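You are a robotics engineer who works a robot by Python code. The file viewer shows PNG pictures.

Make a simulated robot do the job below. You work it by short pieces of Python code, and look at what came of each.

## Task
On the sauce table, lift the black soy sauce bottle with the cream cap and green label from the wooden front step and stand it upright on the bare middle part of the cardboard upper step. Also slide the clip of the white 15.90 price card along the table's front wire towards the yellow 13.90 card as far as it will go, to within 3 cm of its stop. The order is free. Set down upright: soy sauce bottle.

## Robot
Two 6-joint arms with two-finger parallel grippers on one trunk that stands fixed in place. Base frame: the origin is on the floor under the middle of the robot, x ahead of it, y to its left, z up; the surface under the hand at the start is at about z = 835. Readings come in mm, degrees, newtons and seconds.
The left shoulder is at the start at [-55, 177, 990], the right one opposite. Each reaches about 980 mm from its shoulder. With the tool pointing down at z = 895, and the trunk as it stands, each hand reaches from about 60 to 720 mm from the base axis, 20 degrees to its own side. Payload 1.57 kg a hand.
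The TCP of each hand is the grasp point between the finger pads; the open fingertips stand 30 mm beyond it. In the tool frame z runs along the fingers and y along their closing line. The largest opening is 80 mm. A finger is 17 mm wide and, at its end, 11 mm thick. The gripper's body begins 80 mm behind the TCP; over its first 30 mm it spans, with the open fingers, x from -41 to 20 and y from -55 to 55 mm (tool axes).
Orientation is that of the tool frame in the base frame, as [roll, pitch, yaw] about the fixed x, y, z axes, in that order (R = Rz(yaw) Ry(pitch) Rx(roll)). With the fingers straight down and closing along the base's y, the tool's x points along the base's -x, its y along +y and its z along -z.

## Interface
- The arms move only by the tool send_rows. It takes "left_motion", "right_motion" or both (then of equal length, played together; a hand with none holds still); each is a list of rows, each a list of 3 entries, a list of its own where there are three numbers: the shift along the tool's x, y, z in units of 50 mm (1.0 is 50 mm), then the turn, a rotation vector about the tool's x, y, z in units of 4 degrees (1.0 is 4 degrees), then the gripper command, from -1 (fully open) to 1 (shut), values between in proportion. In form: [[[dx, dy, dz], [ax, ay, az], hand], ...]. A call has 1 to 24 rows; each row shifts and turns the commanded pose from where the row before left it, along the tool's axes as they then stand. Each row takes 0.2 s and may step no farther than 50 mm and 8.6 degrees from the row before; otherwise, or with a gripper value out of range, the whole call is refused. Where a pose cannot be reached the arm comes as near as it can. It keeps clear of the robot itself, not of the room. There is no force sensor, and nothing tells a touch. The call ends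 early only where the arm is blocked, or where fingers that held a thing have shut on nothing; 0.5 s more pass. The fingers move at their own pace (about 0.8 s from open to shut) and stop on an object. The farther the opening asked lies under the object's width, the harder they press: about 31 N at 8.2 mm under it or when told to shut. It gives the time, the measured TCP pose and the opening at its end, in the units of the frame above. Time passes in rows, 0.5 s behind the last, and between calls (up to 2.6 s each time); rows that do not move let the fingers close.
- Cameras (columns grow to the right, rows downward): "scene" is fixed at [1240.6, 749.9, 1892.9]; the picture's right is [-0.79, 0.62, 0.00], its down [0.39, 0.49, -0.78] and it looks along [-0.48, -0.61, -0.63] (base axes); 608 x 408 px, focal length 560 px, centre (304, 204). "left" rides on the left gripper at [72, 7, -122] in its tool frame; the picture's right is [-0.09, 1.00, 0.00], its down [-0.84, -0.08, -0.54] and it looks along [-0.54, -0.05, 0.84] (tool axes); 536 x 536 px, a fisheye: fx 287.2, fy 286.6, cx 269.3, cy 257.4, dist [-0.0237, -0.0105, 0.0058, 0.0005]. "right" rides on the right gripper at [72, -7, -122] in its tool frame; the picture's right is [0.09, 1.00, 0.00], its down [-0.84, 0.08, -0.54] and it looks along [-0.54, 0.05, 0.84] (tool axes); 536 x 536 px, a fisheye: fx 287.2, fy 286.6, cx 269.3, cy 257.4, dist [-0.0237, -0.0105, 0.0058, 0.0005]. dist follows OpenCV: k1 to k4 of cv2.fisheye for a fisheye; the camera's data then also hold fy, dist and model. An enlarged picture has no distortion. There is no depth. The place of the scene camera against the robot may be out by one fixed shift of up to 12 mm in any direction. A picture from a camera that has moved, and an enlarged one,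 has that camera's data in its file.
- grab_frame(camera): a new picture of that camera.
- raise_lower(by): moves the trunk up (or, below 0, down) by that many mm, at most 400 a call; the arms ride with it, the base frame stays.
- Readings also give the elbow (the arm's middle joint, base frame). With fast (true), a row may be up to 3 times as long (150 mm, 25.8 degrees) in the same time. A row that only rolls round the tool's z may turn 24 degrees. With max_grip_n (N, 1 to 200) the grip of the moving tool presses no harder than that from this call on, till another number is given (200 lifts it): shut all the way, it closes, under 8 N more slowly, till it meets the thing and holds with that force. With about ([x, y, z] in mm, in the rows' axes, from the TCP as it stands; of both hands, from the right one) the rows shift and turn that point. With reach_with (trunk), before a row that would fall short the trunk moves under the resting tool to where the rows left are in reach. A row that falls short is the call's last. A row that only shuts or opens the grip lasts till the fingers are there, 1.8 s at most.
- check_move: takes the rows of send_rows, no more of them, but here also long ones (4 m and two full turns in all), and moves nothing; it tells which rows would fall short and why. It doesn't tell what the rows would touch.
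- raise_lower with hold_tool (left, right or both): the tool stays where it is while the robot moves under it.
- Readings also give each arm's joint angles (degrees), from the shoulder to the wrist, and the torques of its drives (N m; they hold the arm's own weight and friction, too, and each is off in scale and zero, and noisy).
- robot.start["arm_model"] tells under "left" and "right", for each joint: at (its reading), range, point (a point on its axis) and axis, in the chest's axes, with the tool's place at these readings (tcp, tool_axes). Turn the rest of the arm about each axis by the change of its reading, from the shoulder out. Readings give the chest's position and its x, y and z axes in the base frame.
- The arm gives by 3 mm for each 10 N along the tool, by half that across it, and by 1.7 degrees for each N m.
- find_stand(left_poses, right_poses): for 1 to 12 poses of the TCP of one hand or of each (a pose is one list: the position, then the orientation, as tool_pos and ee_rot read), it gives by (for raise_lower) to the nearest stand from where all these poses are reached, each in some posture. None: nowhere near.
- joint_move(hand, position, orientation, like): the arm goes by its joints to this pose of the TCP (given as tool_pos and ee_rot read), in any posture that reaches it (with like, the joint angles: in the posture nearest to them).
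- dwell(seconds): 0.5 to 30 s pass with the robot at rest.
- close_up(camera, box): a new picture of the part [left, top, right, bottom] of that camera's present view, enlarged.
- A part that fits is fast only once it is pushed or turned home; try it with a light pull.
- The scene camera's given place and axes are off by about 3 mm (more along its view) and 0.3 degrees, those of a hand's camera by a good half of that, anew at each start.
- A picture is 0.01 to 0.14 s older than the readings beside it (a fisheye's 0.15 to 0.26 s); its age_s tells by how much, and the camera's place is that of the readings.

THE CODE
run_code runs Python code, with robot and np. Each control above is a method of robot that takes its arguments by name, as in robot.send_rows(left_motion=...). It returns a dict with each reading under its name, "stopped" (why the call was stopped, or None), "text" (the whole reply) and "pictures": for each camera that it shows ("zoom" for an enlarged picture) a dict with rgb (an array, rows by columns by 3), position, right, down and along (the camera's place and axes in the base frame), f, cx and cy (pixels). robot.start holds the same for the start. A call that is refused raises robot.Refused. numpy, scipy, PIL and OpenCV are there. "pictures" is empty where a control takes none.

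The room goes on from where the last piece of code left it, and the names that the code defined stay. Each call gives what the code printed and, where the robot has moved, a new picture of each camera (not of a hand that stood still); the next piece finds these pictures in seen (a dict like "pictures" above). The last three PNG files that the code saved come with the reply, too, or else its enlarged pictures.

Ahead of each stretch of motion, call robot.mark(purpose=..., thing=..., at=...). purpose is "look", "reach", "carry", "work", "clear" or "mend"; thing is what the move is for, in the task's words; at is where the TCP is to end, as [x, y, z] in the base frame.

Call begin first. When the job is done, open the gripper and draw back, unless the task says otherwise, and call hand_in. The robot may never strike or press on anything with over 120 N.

Request:
begin()

```text
The code runs in /workdir/runs/start0.
time: 0.0
left_tool_pos: [443.7, 206.9, 1256.0]
left_ee_rot: [-180.0, 0.0, -180.0]
left_width: 80.2
left_joint angles: [4.1, 17.4, 0.0, 44.5, 0.6, 81.7, -4.2]
left_joint torques: [-0.25, -15.32, -0.04, -9.61, -0.05, 0.03, 0.02]
left_elbow: [91.9, 187.0, 1300.2]
right_tool_pos: [375.3, -173.4, 1322.9]
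right_ee_rot: [-179.9, 0.0, 180.0]
right_width: 80.1
right_joint angles: [-0.5, 16.4, 0.0, 28.1, -0.1, 81.7, 0.5]
right_joint torques: [1.58, -13.85, 1.54, -6.06, 0.25, -0.05, 0.05]
right_elbow: [88.5, -172.5, 1303.5]
trunk travel left (down, up): [-272.0, 55.0]
chest position: [-84.6, 1.1, 993.6]
chest axes: [[0.9896, 0.0, -0.1441], [0.0, 1.0, 0.0], [0.1441, 0.0, 0.9896]]
at 0 s; pictures: scene, right, left
```

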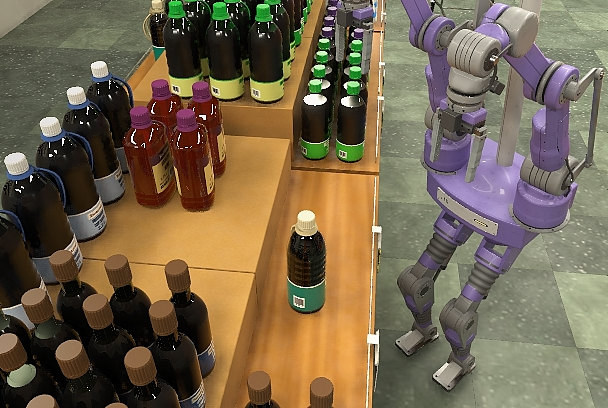

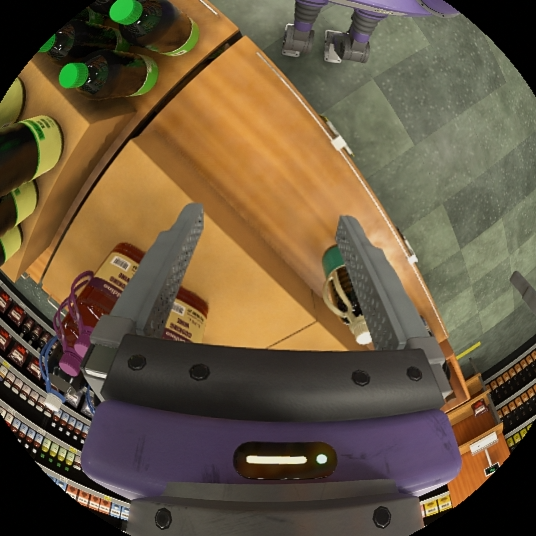

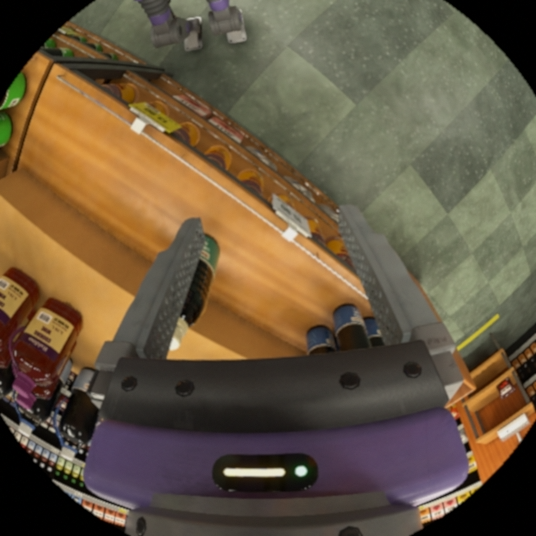

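```python
import numpy as np, cv2, json
from PIL import Image
S=robot.start
print({k:v for k,v in S.items() if k not in('pictures','text')})
for c,p in S['pictures'].items():
    print(c,{k:v for k,v in p.items() if k!='rgb'})
z1=robot.close_up(camera='scene',box=[240,180,400,340])
z2=robot.close_up(camera='left',box=[100,70,340,310])
z3=robot.close_up(camera='scene',box=[100,60,404,364])
print(z1['text'])
print({k:v for k,v in z2['pictures']['zoom'].items() if k!='rgb'})
```

```text
{'stopped': None, 'time': 0.0, 'left_tool_pos': [443.7, 206.9, 1256.0], 'left_ee_rot': [-180.0, 0.0, -180.0], 'left_width': 80.2, 'left_joint angles': [4.1, 17.4, 0.0, 44.5, 0.6, 81.7, -4.2], 'left_joint torques': [-0.25, -15.32, -0.04, -9.61, -0.05, 0.03, 0.02], 'left_elbow': [91.9, 187.0, 1300.2], 'right_tool_pos': [375.3, -173.4, 1322.9], 'right_ee_rot': [-179.9, 0.0, 180.0], 'right_width': 80.1, 'right_joint angles': [-0.5, 16.4, 0.0, 28.1, -0.1, 81.7, 0.5], 'right_joint torques': [1.58, -13.85, 1.54, -6.06, 0.25, -0.05, 0.05], 'right_elbow': [88.5, -172.5, 1303.5], 'trunk travel left (down, up)': [-272.0, 55.0], 'chest position': [-84.6, 1.1, 993.6], 'chest axes': [[0.9896, 0.0, -0.1441], [0.0, 1.0, 0.0], [0.1441, 0.0, 0.9896]], 'arm_model': {'left': {'at': [4.13, 17.36, 0.0, 44.5, 0.58, 81.75, -4.19], 'range': [[-129.0, 129.0], [-52.0, 84.0], [0.0, 0.0], [28.0, 167.0], [-164.0, 164.0], [-115.0, 115.0], [-172.0, 172.0]], 'point': [[30.0, 176.6, -161.9], [30.0, 176.6, 0.0], [60.6, 178.8, 98.3], [132.1, 183.9, 327.6], [353.6, 199.9, 553.5], [453.3, 207.2, 553.5], [462.7, 207.2, 489.2]], 'axis': [[0.0, 0.0, 1.0], [0.0, 0.0, 0.0], [0.0, 0.0, 0.0], [0.0, 0.0, 0.0], [-0.9974, -0.0721, 0.0], [-0.0721, 0.9973, -0.01], [-0.1438, -0.0004, 0.9896]], 'slides': [False, False, False, False, False, False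, False], 'tcp': [485.0, 207.2, 335.8], 'tool_axes': [[-0.9896, 0.0003, -0.1438], [0.0002, 1.0, 0.0005], [0.1438, 0.0004, -0.9896]]}, 'right': {'at': [-0.51, 16.43, 0.0, 28.08, -0.07, 81.66, 0.51], 'range': [[-129.0, 129.0], [-52.0, 84.0], [0.0, 0.0], [28.0, 167.0], [-164.0, 164.0], [-115.0, 115.0], [-172.0, 172.0]], 'point': [[30.0, -176.6, -161.9], [30.0, -176.6, 0.0], [59.1, -176.3, 98.8], [127.1, -175.7, 329.2], [276.2, -174.4, 608.7], [376.2, -173.5, 608.7], [385.6, -173.5, 544.4]], 'axis': [[0.0, 0.0, -1.0], [0.0, 0.0, 0.0], [0.0, 0.0, 0.0], [0.0, 0.0, 0.0], [1.0, 0.0089, 0.0], [-0.0089, 1.0, -0.0013], [0.145, 0.0, -0.9894]], 'slides': [False, False, False, False, False, False, False], 'tcp': [408.1, -173.5, 391.0], 'tool_axes': [[-0.9894, 0.0, -0.145], [0.0, 1.0, 0.0], [0.145, 0.0, -0.9894]]}}}
scene {'position': array([1240.6,  749.9, 1892.9]), 'right': array([-0.785 ,  0.6195,  0.    ]), 'down': array([ 0.3885,  0.4922, -0.779 ]), 'along': array([-0.4826, -0.6115, -0.627 ]), 'f': 560.5, 'cx': 304.0, 'cy': 204.0, 'age_s': 0.021}
right {'position': array([ 304. , -181.5, 1443. ]), 'right': array([-9.220e-02,  9.957e-01,  6.000e-04]), 'down': array([0.836 , 0.0771, 0.5432]), 'along': array([ 0.5409,  0.0506, -0.8396]), 'f': 287.2, 'cx': 269.3, 'cy': 257.4, 'fy': 286.6, 'dist': array([-0.0237, -0.0105,  0.0058,  0.0005]), 'model': 'fisheye', 'age_s': 0.188}
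left {'position': array([ 372.1,  214.2, 1379.2]), 'right': array([9.240e-02, 9.957e-01, 1.000e-04]), 'down': array([ 0.8373, -0.0777,  0.5411]), 'along': array([ 0.5388, -0.0499, -0.8409]), 'f': 287.2, 'cx': 269.3, 'cy': 257.4, 'fy': 286.6, 'dist': array([-0.0237, -0.0105,  0.0058,  0.0005]), 'model': 'fisheye', 'age_s': 0.188}
2.55 times; it has an f, cx and cy of its own
{'position': array([ 372.1,  214.2, 1379.2]), 'right': array([9.240e-02, 9.957e-01, 1.000e-04]), 'down': array([ 0.8373, -0.0777,  0.5411]), 'along': array([ 0.5388, -0.0499, -0.8409]), 'f': 465.3, 'cx': 394.2, 'cy': 436.2, 'age_s': 0.188}
at 0 s; pictures: 002_zoom.png, 003_zoom.png, 004_zoom.png
```

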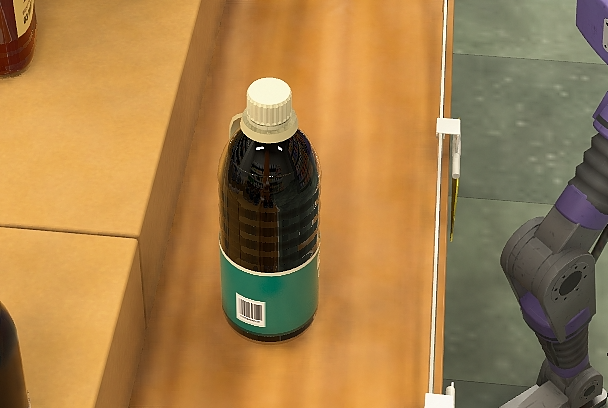

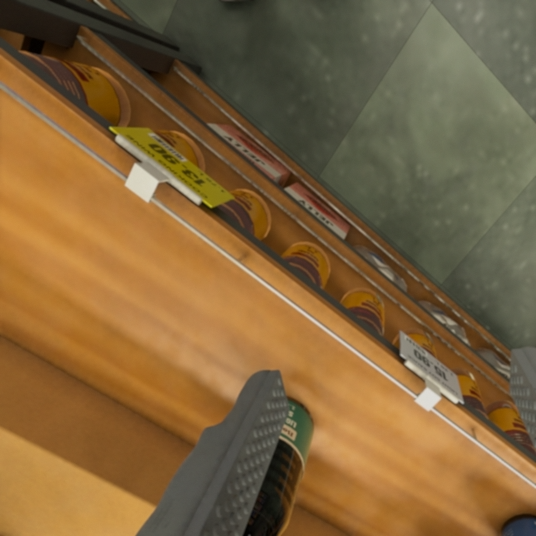

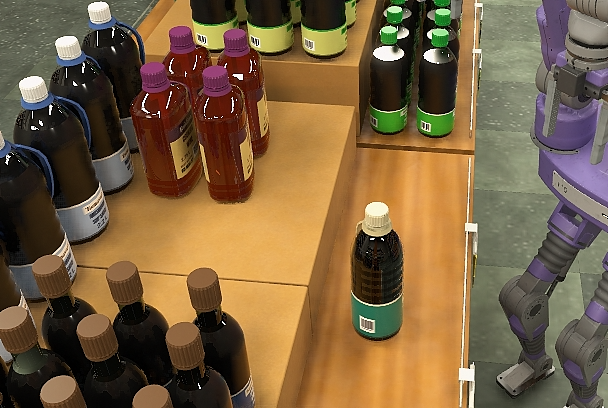

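```python
def cu(cam,box):
    r=robot.close_up(camera=cam,box=box); p=r['pictures']['zoom']; return p
def ray(p,u,v):
    x=(u-p['cx'])/p['f']; y=(v-p['cy'])/p.get('fy',p['f'])
    if p.get('model')=='fisheye':
        pt=cv2.fisheye.undistortPoints(np.array([[[x,y]]],float),np.eye(3),np.array(p['dist']))
        x,y=pt[0,0]
    d=x*np.array(p['right'])+y*np.array(p['down'])+np.array(p['along'])
    return np.array(p['position'],float),d/np.linalg.norm(d)
def onz(p,u,v,z):
    o,d=ray(p,u,v); return o+d*(z-o[2])/d[2]
def tri(*obs):
    A=np.zeros((3,3));b=np.zeros(3);rs=[]
    for p,u,v in obs:
        o,d=ray(p,u,v);M=np.eye(3)-np.outer(d,d);A+=M;b+=M@o;rs.append((o,M))
    X=np.linalg.solve(A,b)
    return X.round(1),[round(float(np.linalg.norm(M@(X-o))),1) for o,M in rs]
def proj(p,X):
    d=np.array(X,float)-p['position'];x,y,z=d@p['right'],d@p['down'],d@p['along']
    if p.get('model')=='fisheye':
        r=np.hypot(x,y);th=np.arctan2(r,z);k=p['dist'];td=th*(1+k[0]*th**2+k[1]*th**4+k[2]*th**6+k[3]*th**8)
        return np.array([p['cx']+p['f']*td*x/r,p['cy']+p['fy']*td*y/r])
    return np.array([p['cx']+p['f']*x/z,p['cy']+p['f']*y/z])
sW=cu('scene',[340,320,410,390])
sY=cu('scene',[340,215,410,285])
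lW=cu('left',[255,185,335,265])
```

```text
at 0 s; pictures: 005_zoom.png, 006_zoom.png, 007_zoom.png
```

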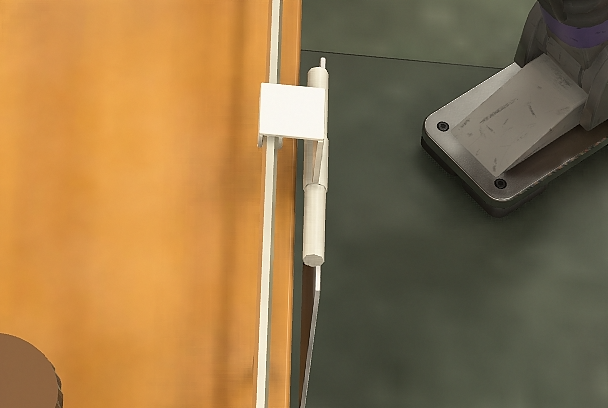

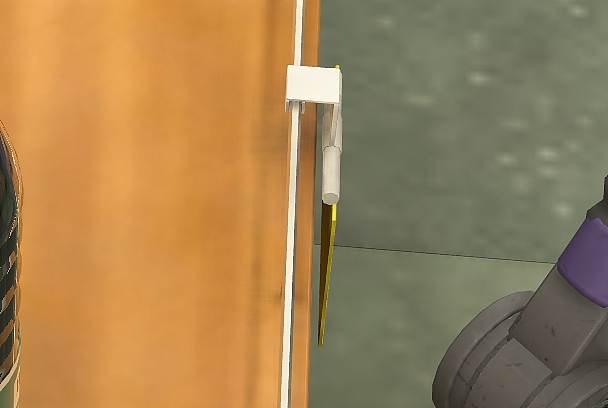

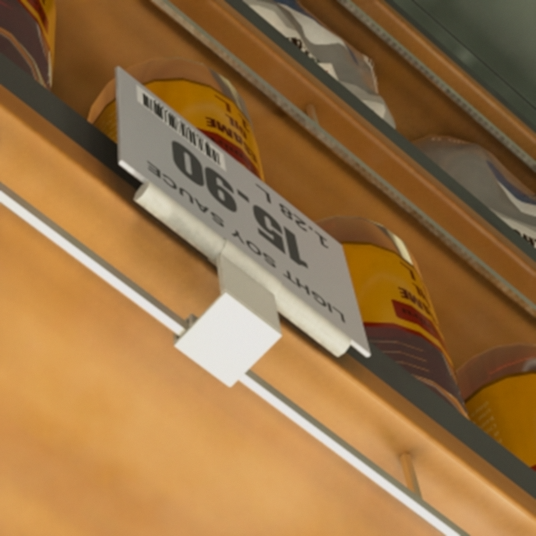

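```python
lY=cu('left',[110,80,190,160])
rY=cu('right',[305,105,385,185])
rW=cu('right',[370,210,450,290])
```

```text
at 0 s; pictures: 008_zoom.png, 009_zoom.png, 010_zoom.png
```

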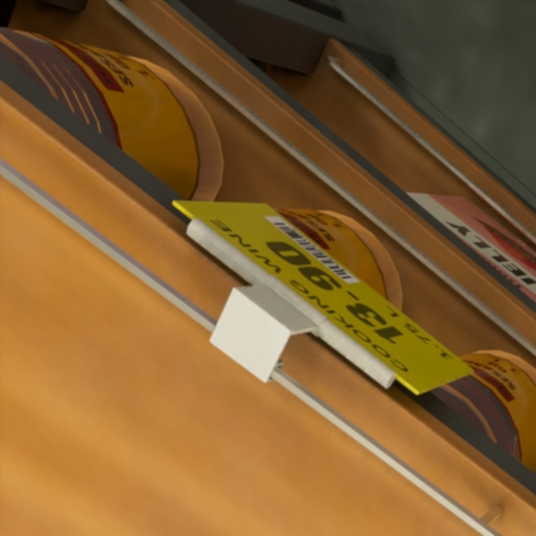

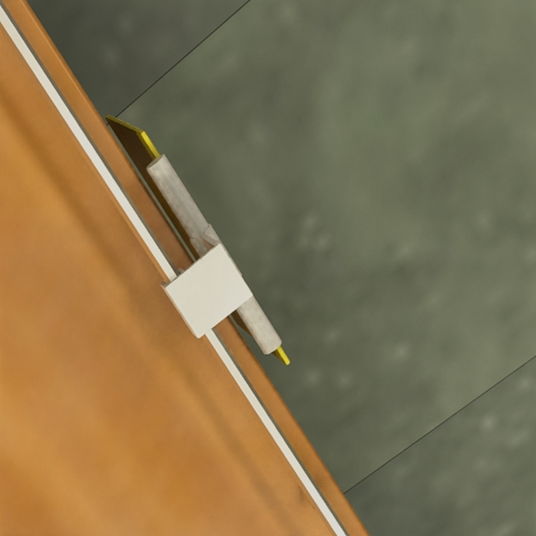

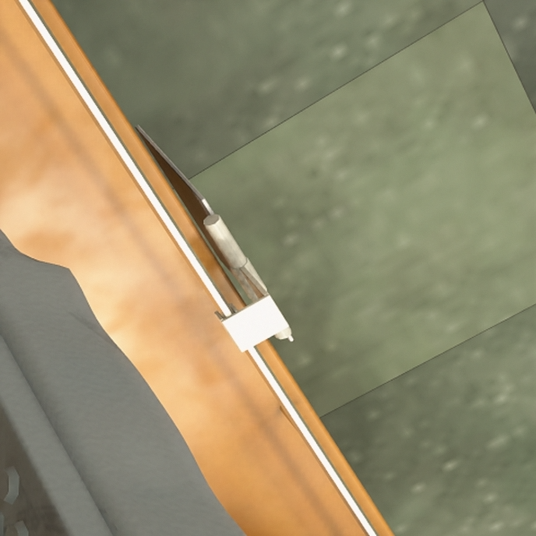

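```python
# white clip top corners
print('W inner-far(toward yellow)',tri((sW,261,84),(lW,175,345),(rW,222,321)))
print('W outer-far',tri((sW,325,89),(lW,225,293),(rW,268,295)))
print('W outer-near',tri((sW,325,139),(lW,281,335),(rW,286,325)))
print('W inner-near',tri((sW,259,134),(lW,230,387),(rW,243,352)))
print('Y inner-far',tri((sY,287,66),(lY,210,341),(rY,164,288)))
print('Y outer-far',tri((sY,339,69),(lY,235,289),(rY,220,243)))
print('Y outer-near',tri((sY,339,103),(lY,290,332),(rY,251,293)))
print('Y inner-near',tri((sY,286,99),(lY,266,382),(rY,198,338)))
print('hand cams only', tri((lW,175,345),(rW,222,321)),tri((lY,210,341),(rY,164,288)))
lM=cu('left',[150,120,220,190])
lM2=cu('left',[205,160,285,240])
sM=cu('scene',[335,255,415,335])
```

```text
W inner-far(toward yellow) (array([640.7, 212.1, 878.2]), [4.7, 3.4, 5.1])
W outer-far (array([623.9, 228.7, 878.5]), [5.5, 3.4, 5.6])
W outer-near (array([640. , 244.9, 877.8]), [5.8, 3.6, 5.9])
W inner-near (array([657.2, 228.6, 878.3]), [4.6, 3.0, 4.7])
Y inner-far (array([383.4, -45.7, 881.3]), [6.8, 4.5, 6.2])
Y outer-far (array([366.7, -28.7, 881.8]), [7.2, 4.9, 6.3])
Y outer-near (array([382.5, -12.8, 880.8]), [7.4, 4.8, 6.3])
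Y inner-near (array([399.5, -29.2, 881.2]), [6.6, 4.4, 6.1])
hand cams only (array([648.5, 214. , 867.4]), [1.2, 1.2]) (array([387.1, -48.9, 869. ]), [0.1, 0.1])
at 0 s; pictures: 011_zoom.png, 012_zoom.png, 013_zoom.png
```

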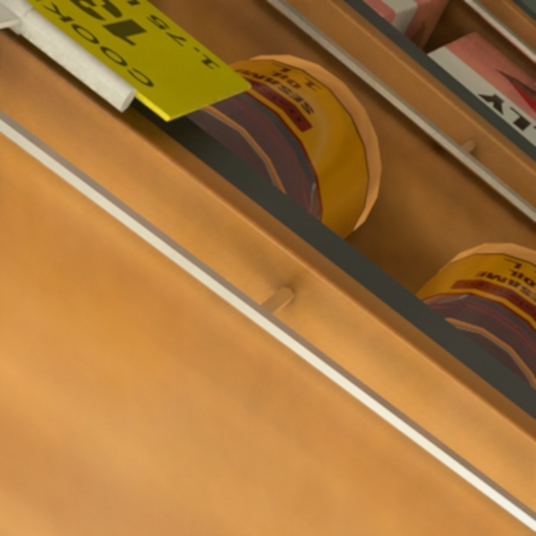

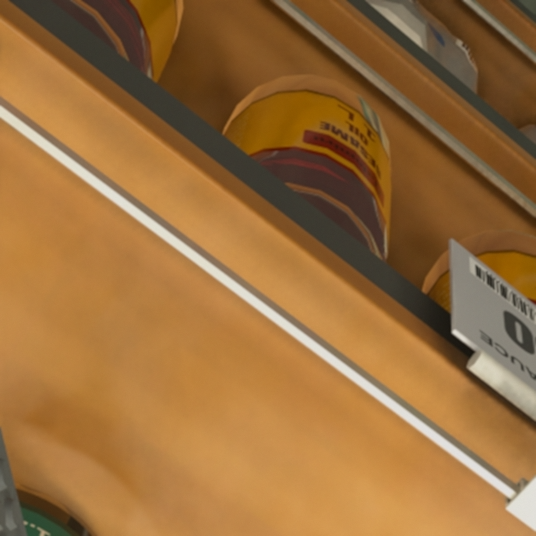

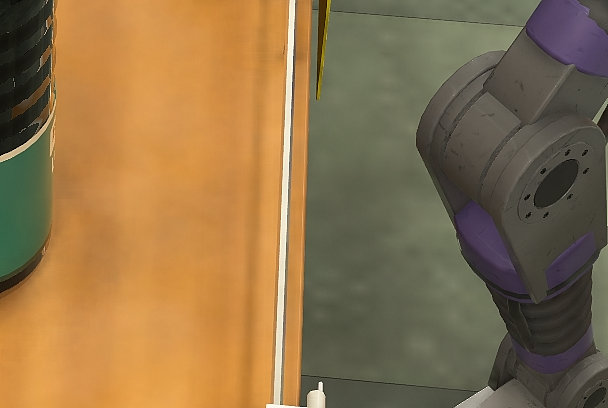

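```python
sB=cu('scene',[250,205,365,320])
rB=cu('right',[295,235,415,355])
lB=cu('left',[130,225,260,355])
```

```text
at 0 s; pictures: 014_zoom.png, 015_zoom.png, 016_zoom.png
```

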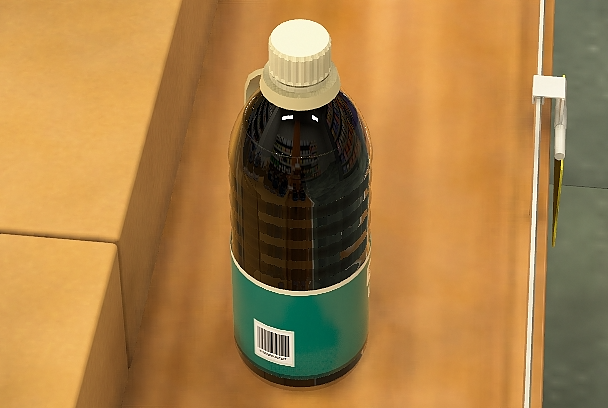

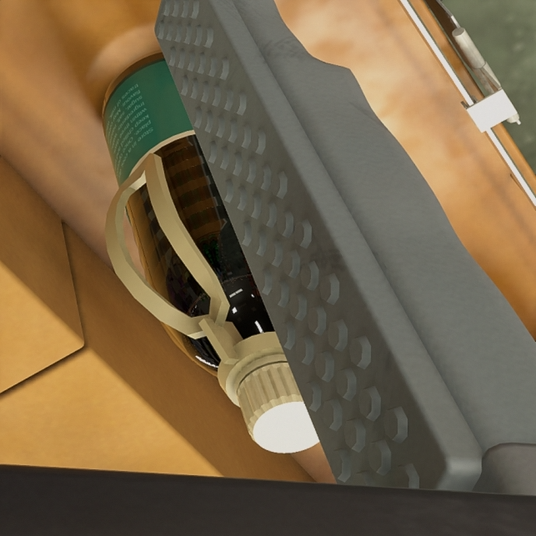

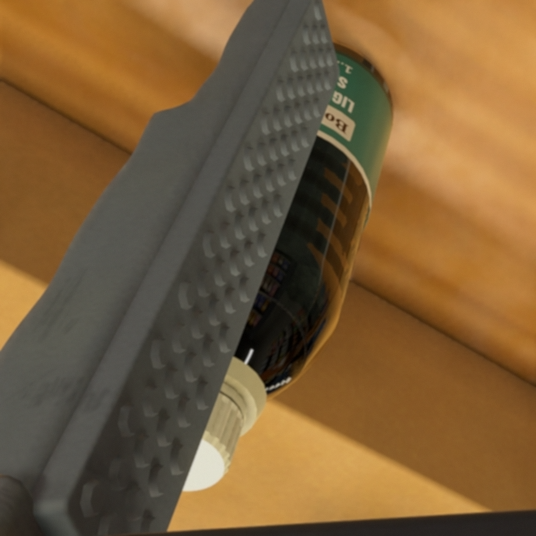

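```python
sC=cu('scene',[70,110,340,300])
rC=cu('right',[30,100,370,370])
lC=cu('left',[0,150,260,410])
```

```text
at 0 s; pictures: 017_zoom.png, 018_zoom.png, 019_zoom.png
```

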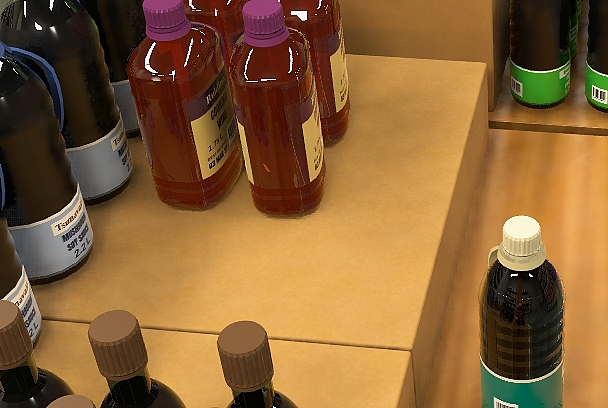

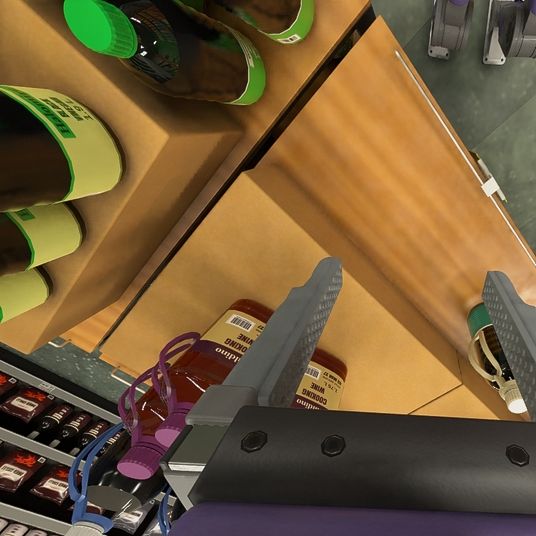

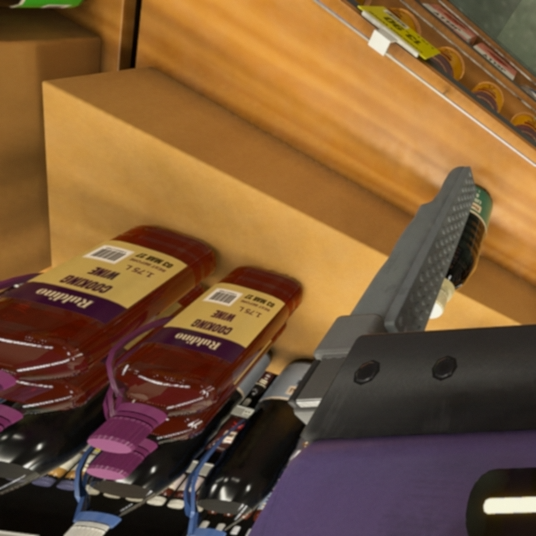

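```python
from scipy.optimize import least_squares
from scipy.spatial.transform import Rotation as Rot
obs={
'W1':[('s',sW,261,84),('l',lW,175,345),('r',rW,222,321)],
'W2':[('s',sW,325,89),('l',lW,225,293),('r',rW,268,295)],
'W3':[('s',sW,325,139),('l',lW,281,335),('r',rW,286,325)],
'W4':[('s',sW,259,134),('l',lW,230,387),('r',rW,243,352)],
'Y1':[('s',sY,287,66),('l',lY,210,341),('r',rY,164,288)],
'Y2':[('s',sY,339,69),('l',lY,235,289),('r',rY,220,243)],
'Y3':[('s',sY,339,103),('l',lY,290,332),('r',rY,251,293)],
'Y4':[('s',sY,286,99),('l',lY,266,382),('r',rY,198,338)],
'cap':[('s',sB,300,38),('r',rB,286,427),('l',lB,196,464)],
'boxcorner':[('s',sC,486,63),('r',rC,243,171),('l',lC,43,82)],
'boxseam':[('s',sB,117,243),('r',rB,84,347)],
'boxseambot':[('s',sB,129,367),('r',rB,62,221)],
'wine1':[('s',sC,262,8),('l',lC,113,444)],
}
del obs['wine1']
def adj(p,x):
    q=dict(p);R=Rot.from_rotvec(np.radians(x[3:6])).as_matrix()
    q['position']=np.array(p['position'])+x[:3]
    for k in('right','down','along'):q[k]=R@np.array(p[k])
    return q
names=list(obs)
X0=np.concatenate([tri(*[(p,u,v) for c,p,u,v in obs[n]])[0] for n in names])
ci={'s':0,'l':6,'r':12}
def res(x):
    r=list(x[0:3]/7)+list(x[3:6]/0.25)+list(x[6:9]/1.7)+list(x[9:12]/0.2)+list(x[12:15]/1.7)+list(x[15:18]/0.2)
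    for i,n in enumerate(names):
        X=x[18+3*i:21+3*i]
        for c,p,u,v in obs[n]:
            r+=list((proj(adj(p,x[ci[c]:ci[c]+6]),X)-[u,v])/2.0)
    return np.array(r)
sol=least_squares(res,np.concatenate([np.zeros(18),X0]))
cam={c:sol.x[i:i+6] for c,i in ci.items()}
print({c:v.round(2) for c,v in cam.items()},sol.cost)
P={n:sol.x[18+3*i:21+3*i] for i,n in enumerate(names)}
for n in P:print(n,P[n].round(1))
print(res(sol.x)[18:].round(1))
```

```text
{'s': array([ 11.97,   1.42, -11.83,   0.09,   0.05,   0.27]), 'l': array([-0.37, -1.29, -1.32,  0.31, -0.14, -0.02]), 'r': array([-0.34,  1.21,  2.02, -0.06, -0.15, -0.03])} 18.836307959794418
W1 [650.4 215.3 867.4]
W2 [633.3 232.  867.8]
W3 [649.6 248.6 867.4]
W4 [667.1 232.  867.7]
Y1 [388.5 -47.3 866.6]
Y2 [371.5 -29.9 867.3]
Y3 [387.7 -13.8 866.5]
Y4 [405.  -30.4 866.8]
cap [ 685.7   35.2 1109.1]
boxcorner [ 387.3 -423.7  960. ]
boxseam [790.9 -20.  959.9]
boxseambot [788.6 -19.6 838.2]
[ 0.6 -0.1  0.2  0.  -0.7  0.3 -0.1 -0.1  0.2 -0.2 -0.2  0.3 -0.5 -0.
  0.  -0.4  0.3  0.4  0.5 -0.3  0.6  0.  -1.2  0.2  0.2 -0.2  0.1  0.7
 -0.  -0.6  0.1  0.1 -0.1  0.1 -0.  -0.  -0.3 -0.2  0.3 -0.3  0.   0.1
  0.3 -0.2  0.2  0.7 -0.1 -0.6 -0.5  2.4  1.7  1.1 -2.1 -0.7  0.1 -0.2
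 -0.2  0.2  0.2 -0.2 -0.8 -0.3  0.7 -0.5 -0.4 -0.1  0.3 -0.2]
at 0 s; pictures: none, as the robot has not moved
```

```python
A=lambda p,c:adj(p,cam[c])
Wc=np.mean([P['W%d'%i] for i in (1,2,3,4)],0);Yc=np.mean([P['Y%d'%i] for i in (1,2,3,4)],0)
U=(Wc-Yc);U[2]=0;U/=np.linalg.norm(U);V=np.array([U[1],-U[0],0]);Z=np.array([0,0,1.])
print(Wc,Yc,U,np.degrees(np.arctan2(U[1],U[0])))
T=lambda X:np.array([np.dot(X,U),np.dot(X,V),X[2]]).round(1)
B=lambda u,v,z:u*U+v*V+z*Z
for n in P:print(n,T(P[n]))
def onv(p,uu,vv,v0):
    o,d=ray(p,uu,vv);return o+d*(v0-o@V)/(d@V)
def onu(p,uu,vv,u0):
    o,d=ray(p,uu,vv);return o+d*(u0-o@U)/(d@U)
print('post base',T(onz(A(lM,'l'),288,292,836)),T(onz(A(lW,'l'),406,456,836)))
print('wire z? from scene', [T(onz(A(sW,'s'),270,200,z)) for z in (855,860,865)])
print('wire from right', [T(onz(A(rW,'r'),148,195,z)) for z in (855,860,865)])
print('wire from left', [T(onz(A(lW,'l'),90,266,z)) for z in (855,860,865)])
print('wire end',T(onz(A(rC,'r'),396,52,860)))
print('table edge',T(onz(A(sW,'s'),295,200,836)),T(onz(A(rW,'r'),190,200,836)),T(onz(A(lM,'l'),300,240,836)))
# bottle
ps=A(sB,'s');bc=P['cap'];print(T(bc))
d=np.linalg.norm(bc-ps['position']); print('cap dia',(331-269)*((bc-ps['position'])@ps['along'])/ps['f'])
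for nm,w,z in(('collar',340-260,1075),('body',371-230,960),('base',366-235,850)):
    X=np.array([bc[0],bc[1],z]);print(nm,w*((X-ps['position'])@ps['along'])/ps['f'])
pc=A(sC,'s')
for nm,uv in dict(wineFrontL=(253,208),wineFrontR=(318,208),wine2=(165,203),wine2b=(225,200),wine3=(345,135),mush1=(133,175),mush2=(90,260),mush3=(42,335),seamL=(40,318),seamR=(410,350)).items():
    print(nm,T(onz(pc,*uv,960)))
```

```text
[650.10083838 232.00105667 867.5811847 ] [388.17871681 -30.37700239 866.79587318] [0.70649161 0.70772142 0.        ] 45.049825058791384
W1 [611.9 308.2 867.4]
W2 [611.6 284.3 867.8]
W3 [634.9 284.1 867.4]
W4 [635.5 308.2 867.7]
Y1 [241.  308.4 866.6]
Y2 [241.3 284.1 867.3]
Y3 [264.1 284.2 866.5]
Y4 [264.6 308.1 866.8]
cap [ 509.4  460.4 1109.1]
boxcorner [-26.2 573.5 960. ]
boxseam [544.6 573.9 959.9]
boxseambot [543.2 572.  838.2]
post base [359.4 301.7 836. ] [714.6 302.3 836. ]
wire z? from scene [array([655.8, 302.9, 855. ]), array([659.5, 303.1, 860. ]), array([663.2, 303.4, 865. ])]
wire from right [array([532.6, 303.6, 855. ]), array([528.8, 304. , 860. ]), array([525.1, 304.3, 865. ])]
wire from left [array([577.6, 308.7, 855. ]), array([576. , 306.8, 860. ]), array([574.4, 304.9, 865. ])]
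wire end [  4.7 304.4 860. ]
table edge [640.6 292.4 836. ] [562.7 287.8 836. ] [354.6 286.1 836. ]
[ 509.4  460.4 1109.1]
cap dia 37.273901657112894
collar 48.956906974296324
body 91.40370531862857
base 89.46870488890004
wineFrontL [333.  807.7 960. ]
wineFrontR [323.3 729.6 960. ]
wine2 [336.8 916.7 960. ]
wine2b [322.2 846.1 960. ]
wine3 [171.1 732.1 960. ]
mush1 [287.8 975.8 960. ]
mush2 [448.  966.1 960. ]
mush3 [570.1 969.4 960. ]
seamL [545.7 982.6 960. ]
seamR [543.7 574.  960. ]
at 0 s; pictures: none, as the robot has not moved
```

```python
sK=cu('scene',[280,200,335,255])
rK=cu('right',[320,285,385,350])
sD=cu('scene',[0,220,290,408])
def Rtool(head,pitch):
    h,p=np.radians([head,pitch])
    z=np.array([np.cos(h)*np.cos(p),np.sin(h)*np.cos(p),-np.sin(p)]);y=np.array([-np.sin(h),np.cos(h),0]);return np.column_stack([np.cross(y,z),y,z])
rpy=lambda R:Rot.from_matrix(R).as_euler('xyz',degrees=True)
import warnings;warnings.filterwarnings('ignore')
for u,v in((480,660),(480,690),(490,720),(500,750)):
    for h,p in((-12,0),(-12,10),(0,20),(0,30)):
        r=robot.find_stand(right_poses=[list(map(float,list(B(u,v,1245))+list(rpy(Rtool(h,p)))))])
        print(u,v,B(u,v,1245).round(),h,p,r['text'][:120])
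print('white card',T(onv(A(lW,'l'),119,163,284)),T(onv(A(lW,'l'),370,356,284)),'tube',T(onv(A(lW,'l'),142,192,285)),T(onv(A(lW,'l'),345,349,285)))
print('yellow card',T(tri((A(lY,'l'),173,202),(A(rY,'r'),143,132))[0]),T(tri((A(lY,'l'),417,393),(A(rY,'r'),288,363))[0]),'tube',T(tri((A(lY,'l'),192,227),(A(rY,'r'),156,163))[0]),T(tri((A(lY,'l'),390,381),(A(rY,'r'),273,348))[0]))
```

```text
480 660 [ 806. -127. 1245.] -12 0 by: 0.0
480 660 [ 806. -127. 1245.] -12 10 by: 0.0
480 660 [ 806. -127. 1245.] 0 20 by: None
480 660 [ 806. -127. 1245.] 0 30 by: None
480 690 [ 827. -148. 1245.] -12 0 by: 0.0
480 690 [ 827. -148. 1245.] -12 10 by: None
480 690 [ 827. -148. 1245.] 0 20 by: None
480 690 [ 827. -148. 1245.] 0 30 by: None
490 720 [ 856. -162. 1245.] -12 0 by: None
490 720 [ 856. -162. 1245.] -12 10 by: None
490 720 [ 856. -162. 1245.] 0 20 by: None
490 720 [ 856. -162. 1245.] 0 30 by: None
500 750 [ 884. -176. 1245.] -12 0 by: None
500 750 [ 884. -176. 1245.] -12 10 by: None
500 750 [ 884. -176. 1245.] 0 20 by: None
500 750 [ 884. -176. 1245.] 0 30 by: None
white card [569.3 284.  830.8] [680.6 284.  829.1] tube [579.5 285.  836.8] [668.6 285.  836.7]
yellow card [198.2 282.5 832.7] [307.3 282.8 833.2] tube [209.2 284.7 837.2] [296.9 284.8 837. ]
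at 0 s; pictures: scene, 020_zoom.png, 021_zoom.png, 022_zoom.png
```

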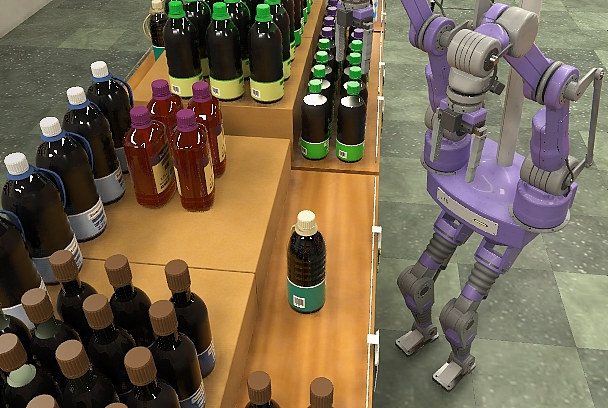

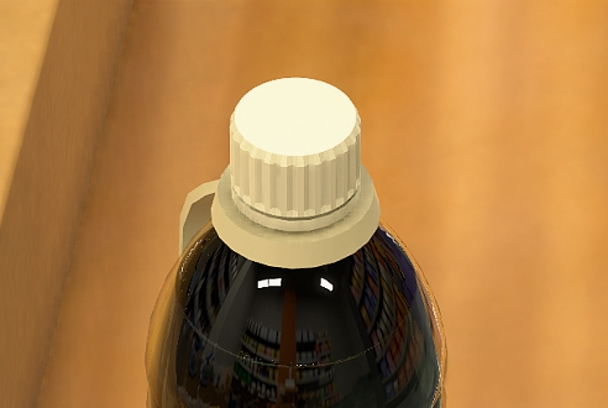

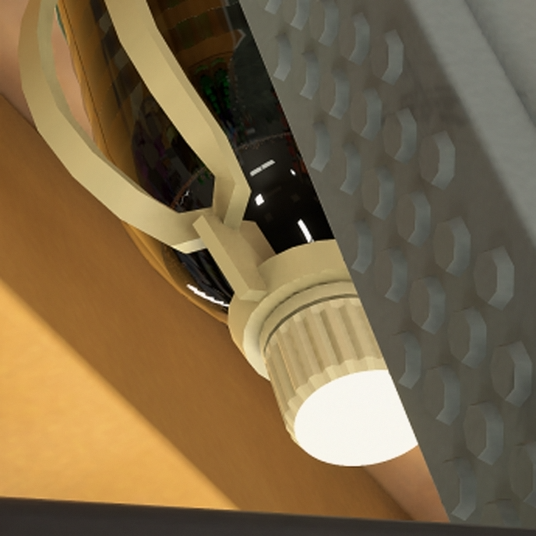

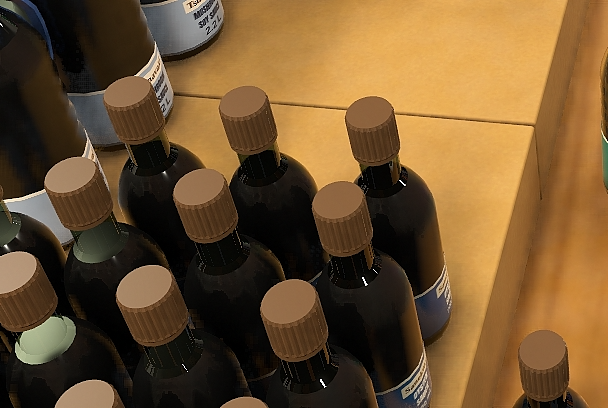

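```python
print('brown base',T(onz(A(sD,'s'),451,318,960)))
pk=A(sK,'s');capc,e=tri((pk,296,116),(A(rK,'r'),363,417));print(capc,e)
# heights at the near side of the cap
toward=pk['position']-capc;toward[2]=0;toward/=np.linalg.norm(toward)
for nm,vv,r in(('cap ribs bottom',216,18.5),('ring bottom',231,18.3),('collar bottom',268,24.5)):
    o,d=ray(pk,296,vv);t=(r-(o-capc)@toward)/(d@toward);print(nm,(o+t*d).round(1))
o,d=ray(A(sB,'s'),300,390);t=(43-(o-capc)@toward)/(d@toward);print('base',(o+t*d).round(1))
def chest(st):return np.array(st['chest position']),np.array(st['chest axes']).T
def ik(hand,X,R,st,prev=None):
    c,C=chest(st);sy=176.6 if hand=='left' else -176.6
    Xc=C.T@(np.array(X)-c);Rc=C.T@R
    w=Xc-220*Rc[:,2]-[30,sy,0];j1=np.arctan2(w[1],w[0]);r=np.hypot(w[0],w[1])-100;h=w[2];L=np.hypot(r,h);a,b=343.2,316.8
    if L>a+b:return None
    al=np.arctan2(r,h);j2=al-np.arccos((a*a+L*L-b*b)/(2*a*L));j4=al+np.arccos((b*b+L*L-a*a)/(2*b*L))
    Rw=Rot.from_euler('z',-j1).as_matrix()@Rc@Rtool(0,0).T
    e=Rot.from_matrix(Rw).as_euler('XYX',degrees=True)
    return np.r_[np.degrees([j1,j2,j4]),e,L].round(1)
def pose(st,hand):return np.array(st[hand+'_tool_pos'],float),Rot.from_euler('xyz',st[hand+'_ee_rot'],degrees=True).as_matrix()
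print(ik('right',*pose(S,'right'),S),ik('left',*pose(S,'left'),S))
for h in (0,10,30,35):
  for p in (0,5):
    R=Rtool(h,p);G=np.array([686,35,1096.])
    print(h,p,ik('right',G-100*R[:,2],R,S),ik('right',G,R,S),ik('right',G+[0,0,150],R,S))
for h in (-15,-10,0,15,20):
  for p in (0,5):print('place',h,p,ik('right',B(492,680,1246),Rtool(h,p),S))
```

```text
brown base [794.9 602.7 960. ]
[ 683.    33.9 1110.6] [0.5, 0.5]
cap ribs bottom [ 694.8   48.2 1088.9]
ring bottom [ 694.6   48.  1082.9]
collar bottom [ 698.4   52.9 1074.1]
base [709.2  68.  838.4]
[ 4.000e-01  1.730e+01  2.710e+01 -2.000e-01  8.170e+01  4.000e-01
  6.576e+02] [ 3.900e+00  1.730e+01  4.450e+01 -6.000e-01  8.170e+01  4.000e+00
  6.415e+02]
0 0 [  27.7   14.1  121.7 -107.4   28.8  105.4  390.2] [  22.8   26.3  113.6 -110.6   24.2  108.9  478.1] [  23.7   18.    89.5 -109.9   25.1  108.1  535.8]
0 5 [ 27.9  11.4 116.7 -97.   28.   96.2 400.7] [ 22.9  24.9 110.6 -98.4  23.1  97.7 484. ] [ 23.8  17.8  86.1 -98.1  24.   97.4 546.3]
10 0 [  20.9   11.3  122.4 -127.5   13.5  125.2  373.9] [  18.9   24.7  114.3 -133.2   12.   131.1  468.5] [  19.7   16.1   90.  -130.8   12.6  128.6  527.4]
10 5 [  21.     8.4  117.2 -106.    11.5  104.3  384.9] [  19.    23.2  111.3 -109.4    9.5  107.8  474.6] [  19.8   15.8   86.6 -108.    10.3  106.3  538.2]
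30 0 [   6.5   12.5  120.9  107.3   24.8 -110.   387. ] [  10.8   25.5  113.2  110.6   20.7 -113.6  476.1] [  11.2   17.1   89.   111.1   20.3 -114.   534.3]
30 5 [  6.6   9.8 115.8  95.5  23.4 -99.2 397.6] [  10.8   24.   110.2   96.7   19.2 -100.4  482.1] [  11.3   16.9   85.6   96.8   18.7 -100.6  544.9]
35 0 [   3.4   14.3  119.9  102.7   32.6 -105.5  399.4] [   8.9   26.5  112.4  105.    27.2 -108.1  483.4] [   9.2   18.3   88.4  105.2   26.8 -108.4  540.8]
35 5 [  3.5  11.6 115.   93.4  31.4 -97.7 409.7] [  9.   25.1 109.4  94.1  26.  -98.4 489.3] [  9.3  18.2  85.   94.2  25.6 -98.5 551.3]
place -15 0 [   9.1   43.2   71.5 -108.9   25.4  109.3  639.9]
place -15 5 [  9.1  45.2  66.2 -97.3  24.2  98.8 649. ]
place -10 0 [   7.4   41.    73.3 -115.4   19.3  115.6  634. ]
place -10 5 [   7.5   42.5   68.5 -100.4   17.7  101.4  643.1]
place 0 0 [   4.    38.9   74.9 -154.4    9.2  154.1  627.8]
place 0 5 [   4.    40.1   70.4 -129.4    5.2  129.3  637. ]
place 15 0 [  -1.2   40.7   73.4  116.5   18.2 -117.5  633.4]
place 15 5 [  -1.2   42.2   68.6  100.7   16.5 -102.4  642.6]
place 20 0 [  -2.9   42.8   71.7  109.2   24.3 -110.5  639.2]
place 20 5 [ -2.9  44.7  66.4  97.2  23.  -99.4 648.3]
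at 0 s; pictures: none, as the robot has not moved
```

```python
from scipy.spatial.transform import Slerp
cmd={h:pose(S,h) for h in('left','right')}
def rows_for(hand,poses,grips):
    X,R=cmd[hand];out=[]
    if np.isscalar(grips):grips=[grips]*len(poses)
    for (X2,R2),g in zip(poses,grips):
        out.append([(R.T@(X2-X)/50).tolist(),(np.degrees(Rot.from_matrix(R.T@R2).as_rotvec())/4).tolist(),float(g)]);X,R=X2,R2
    return out
def ease(n):
    t=np.arange(1,n+1)/n;return t*t*(3-2*t)
def path(hand,X,R,n,via=()):
    X0,R0=cmd[hand];sl=Slerp([0,1],Rot.from_matrix([R0,R]));pts=[X0]+[np.array(v,float) for v in via]+[np.array(X,float)]
    def bez(s):
        q=list(pts)
        while len(q)>1:q=[a*(1-s)+b*s for a,b in zip(q,q[1:])]
        return q[0]
    return [(bez(s),sl(min(1,s)).as_matrix()) for s in ease(n)]
def go(hand,poses,grips,**kw):
    global last
    last=robot.send_rows(**{hand+'_motion':rows_for(hand,poses,grips)},**kw);cmd[hand]=poses[-1]
    X,R=pose(last,hand)
    print(last['text']);print('err',(X-poses[-1][0]).round(1),np.degrees(Rot.from_matrix(poses[-1][1].T@R).as_rotvec()).round(2))
    return last
G=np.array([684,34,1097.]);RG=Rtool(31,3)
pre=G-75*RG[:,2]
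pp=path('right',pre,RG,18,via=[pre-90*RG[:,2]+[0,0,20]])
for X,R in pp:print(X.round(),ik('right',X,R,S))
print(robot.check_move(right_motion=rows_for('right',pp,-1))['text'])
```

```text
[ 378. -171. 1319.] [6.000e-01 1.510e+01 2.980e+01 0.000e+00 8.100e+01 4.000e-01 6.546e+02]
[ 387. -165. 1310.] [1.30e+00 1.13e+01 3.49e+01 5.00e-01 7.88e+01 3.00e-01 6.46e+02]
[ 400. -156. 1295.] [  2.1   7.4  40.7   1.2  75.4   0.  632.4]
[ 416. -144. 1276.] [ 3.200e+00  3.900e+00  4.680e+01  2.200e+00  7.100e+01 -5.000e-01
  6.144e+02]
[ 435. -130. 1255.] [  4.3   0.8  53.1   3.5  65.7  -1.5 592.6]
[ 456. -115. 1232.] [  5.3  -1.7  59.6   5.1  59.7  -3.1 567.8]
[ 478. -100. 1210.] [  6.1  -3.6  66.3   7.3  53.2  -5.5 541.2]
[ 499.  -84. 1188.] [  6.8  -4.6  73.1  10.3  46.6  -9.  514.1]
[ 520.  -70. 1169.] [  7.3  -4.7  80.   14.7  40.  -13.9 488. ]
[ 540.  -56. 1152.] [  7.6  -3.9  86.7  21.   33.7 -20.8 464.4]
[ 558.  -44. 1137.] [  7.7  -2.1  93.3  29.9  28.3 -30.4 444.8]
[ 574.  -34. 1125.] [ 7.600e+00  4.000e-01  9.930e+01  4.200e+01  2.420e+01 -4.320e+01
  4.299e+02]
[ 588.  -25. 1116.] [  7.6   3.5 104.5  56.8  21.8 -58.6 420.1]
[ 599.  -17. 1110.] [  7.4   6.7 108.9  71.9  21.1 -74.2 414.8]
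[ 608.  -12. 1106.] [  7.3   9.6 112.2  84.4  21.7 -87.2 412.9]
[ 614.   -8. 1103.] [  7.2  12.  114.6  93.2  22.9 -96.4 413.1]
[ 618.   -5. 1101.] [   7.1   13.5  116.    98.3   23.9 -101.7  413.9]
[ 620.   -5. 1101.] [   7.1   14.1  116.4  100.    24.3 -103.4  414.3]
every row is in reach
at 0 s; pictures: scene
```

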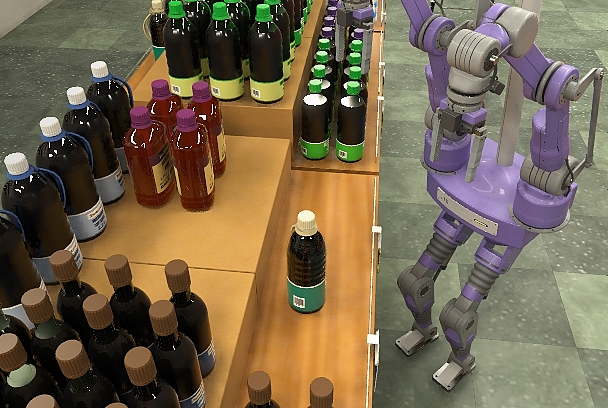

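```python
np.set_printoptions(suppress=True)
robot.mark(purpose='reach',thing='soy sauce bottle',at=G.tolist())
go('right',pp,-1);
```

```text
time: 4.1
left_tool_pos: [443.6, 206.8, 1256.0]
left_ee_rot: [-180.0, 0.0, -180.0]
left_width: 80.2
left_joint angles: [4.1, 17.4, 0.0, 44.5, 0.6, 81.7, -4.2]
left_joint torques: [-0.18, -15.61, -0.58, -9.39, -0.03, -0.01, 0.02]
left_elbow: [91.9, 187.0, 1300.2]
right_tool_pos: [618.9, -4.2, 1101.2]
right_ee_rot: [-178.8, 87.1, -147.8]
right_width: 80.1
right_joint angles: [-7.2, 14.2, 0.0, 116.5, 100.4, 24.3, -103.8]
right_joint torques: [0.7, -16.16, 1.59, -9.16, 0.58, 0.05, 0.08]
right_elbow: [79.0, -163.9, 1308.2]
right joints allow a turn about the tool's z of: [270.0, -70.0]
trunk travel left (down, up): [-272.0, 55.0]
chest position: [-84.6, 1.1, 993.6]
chest axes: [[0.9896, 0.0, -0.144], [0.0, 1.0, 0.0], [0.144, 0.0, 0.9896]]
err [-0.9  0.4  0.3] [ 0.   -0.1  -0.06]
at 4 s; pictures: scene, right
```

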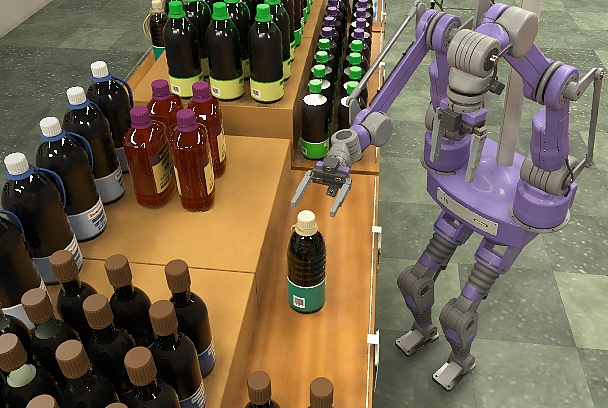

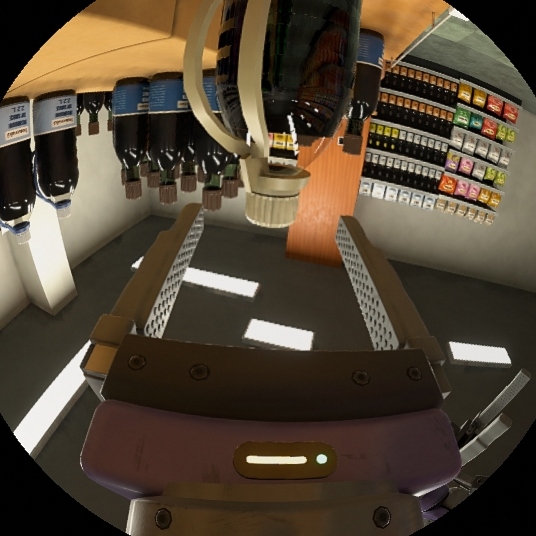

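```python
rK2=cu('right',[215,135,335,255])
def overlay(p,curves,name):
    im=np.ascontiguousarray(p['rgb']).copy()
    for c in curves:
        for X in c:
            q=proj(p,X);cv2.circle(im,(int(round(q[0])),int(round(q[1]))),1,(255,0,0),-1)
    Image.fromarray(im).save(name)
def circ(c,z,r,n=36):return [np.array([c[0]+r*np.cos(a),c[1]+r*np.sin(a),z]) for a in np.linspace(0,2*np.pi,n,endpoint=False)]
overlay(rK2,[circ(G,1110,18),circ(G,1087,18.6),circ(G,1073,24.5)],'o1.png')
sK2=cu('scene',[260,140,380,260])
X,R=pose(last,'right')
overlay(A(sK2,'s'),[circ(G,1110,18),[X+R@[a,b,30] for a in(-8,0,8) for b in(-40,40)]],'o2.png')
```

```text
at 4 s; pictures: o1.png, o2.png
```

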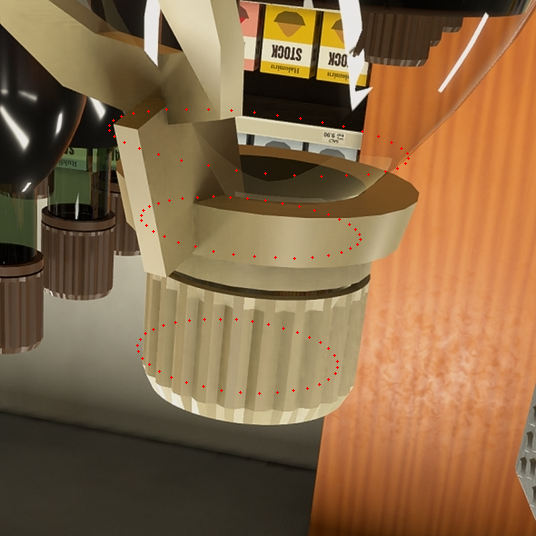

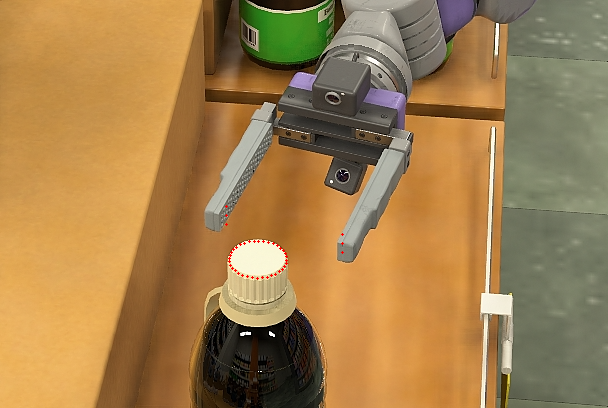

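```python
def dcirc(p,c,z,r,pts):
    C=np.array([proj(p,X) for X in circ(c,z,r,240)]);out=[]
    for q in pts:
        q=np.array(q,float);i=np.argmin(np.linalg.norm(C-q,axis=1));t=C[(i+1)%240]-C[i-1];t/=np.linalg.norm(t);d=q-C[i];out.append(t[0]*d[1]-t[1]*d[0])
    return out
def rs(x):
    c=x[:2];zt,zr,zc,rt,rr,rc=x[2:8];ph=adj(rK2,np.r_[x[8:11],0,0,0]);pk2=adj(pk,np.r_[x[11:14],0,0,0])
    r=dcirc(ph,c,zt,rt,[(250,423),(200,416),(300,421),(160,393),(335,408)])
    r+=dcirc(ph,c,zr,rr,[(260,298),(320,299),(370,283),(200,289)])
    r+=dcirc(ph,c,zc,rc,[(300,208),(418,196),(280,154),(370,209),(360,165),(220,202)])
    r+=dcirc(pk2,c,zt,rt,[(296,77),(296,155),(235,116),(357,117)])
    r+=dcirc(pk2,c,zr,rr,[(296,219),(232,180),(360,182)])
    r+=dcirc(pk2,c,zc,rc,[(296,268),(211,212),(380,214)])
    return np.r_[np.array(r)/1.5,x[8:11]/1.5,x[11:14]/3]
s2=least_squares(rs,[684,34,1112,1089,1076,17,18.6,24.5,0,0,0,0,0,0],diff_step=1e-5,x_scale=1)
print(s2.x.round(1),s2.cost)
print(rK2['position'],X+R@[72,-7,-122])
```

```text
[ 684.7   37.3 1116.3 1093.9 1078.6   17.4   19.1   24.2    0.4   -0.
   -0.3   -1.5    0.1    1.2] 29.60702165418541
[ 517.7  -74.9 1035.7] [ 514.98077278  -74.89258269 1035.47060805]
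at 4 s; pictures: none, as the robot has not moved
```

```python
G=np.array([685.5,37,1102.5])
robot.mark(purpose='reach',thing='soy sauce bottle',at=G.tolist())
pp=path('right',G,RG,7);pp+=[pp[-1]]
go('right',pp,[-1]*7+[1]);
rG=cu('right',[190,170,350,330]);sG=cu('scene',[240,180,380,320])
```

```text
time: 7.0
left_tool_pos: [443.9, 206.6, 1255.9]
left_ee_rot: [-180.0, 0.0, -180.0]
left_width: 80.2
left_joint angles: [4.1, 17.4, 0.0, 44.5, 0.6, 81.8, -4.2]
left_joint torques: [-0.24, -14.84, -0.21, -9.89, -0.11, -0.04, 0.01]
left_elbow: [91.9, 187.0, 1300.2]
right_tool_pos: [686.4, 36.9, 1103.1]
right_ee_rot: [179.5, 87.0, -149.4]
right_width: 36.8
right_joint angles: [-10.8, 24.4, 0.0, 110.3, 101.9, 20.8, -105.5]
right_joint torques: [-0.49, -19.86, 1.57, -9.53, 0.41, 0.58, 0.12]
right_elbow: [128.1, -149.8, 1278.7]
right joints allow a turn about the tool's z of: [270.0, -60.0]
trunk travel left (down, up): [-272.0, 55.0]
chest position: [-84.4, 0.9, 993.6]
chest axes: [[0.9895, 0.0, -0.1442], [0.0, 1.0, 0.0002], [0.1442, -0.0002, 0.9895]]
err [ 0.9 -0.1  0.6] [-0.1  -0.    0.02]
at 7 s; pictures: scene, right, 047_zoom.png, 048_zoom.png
```

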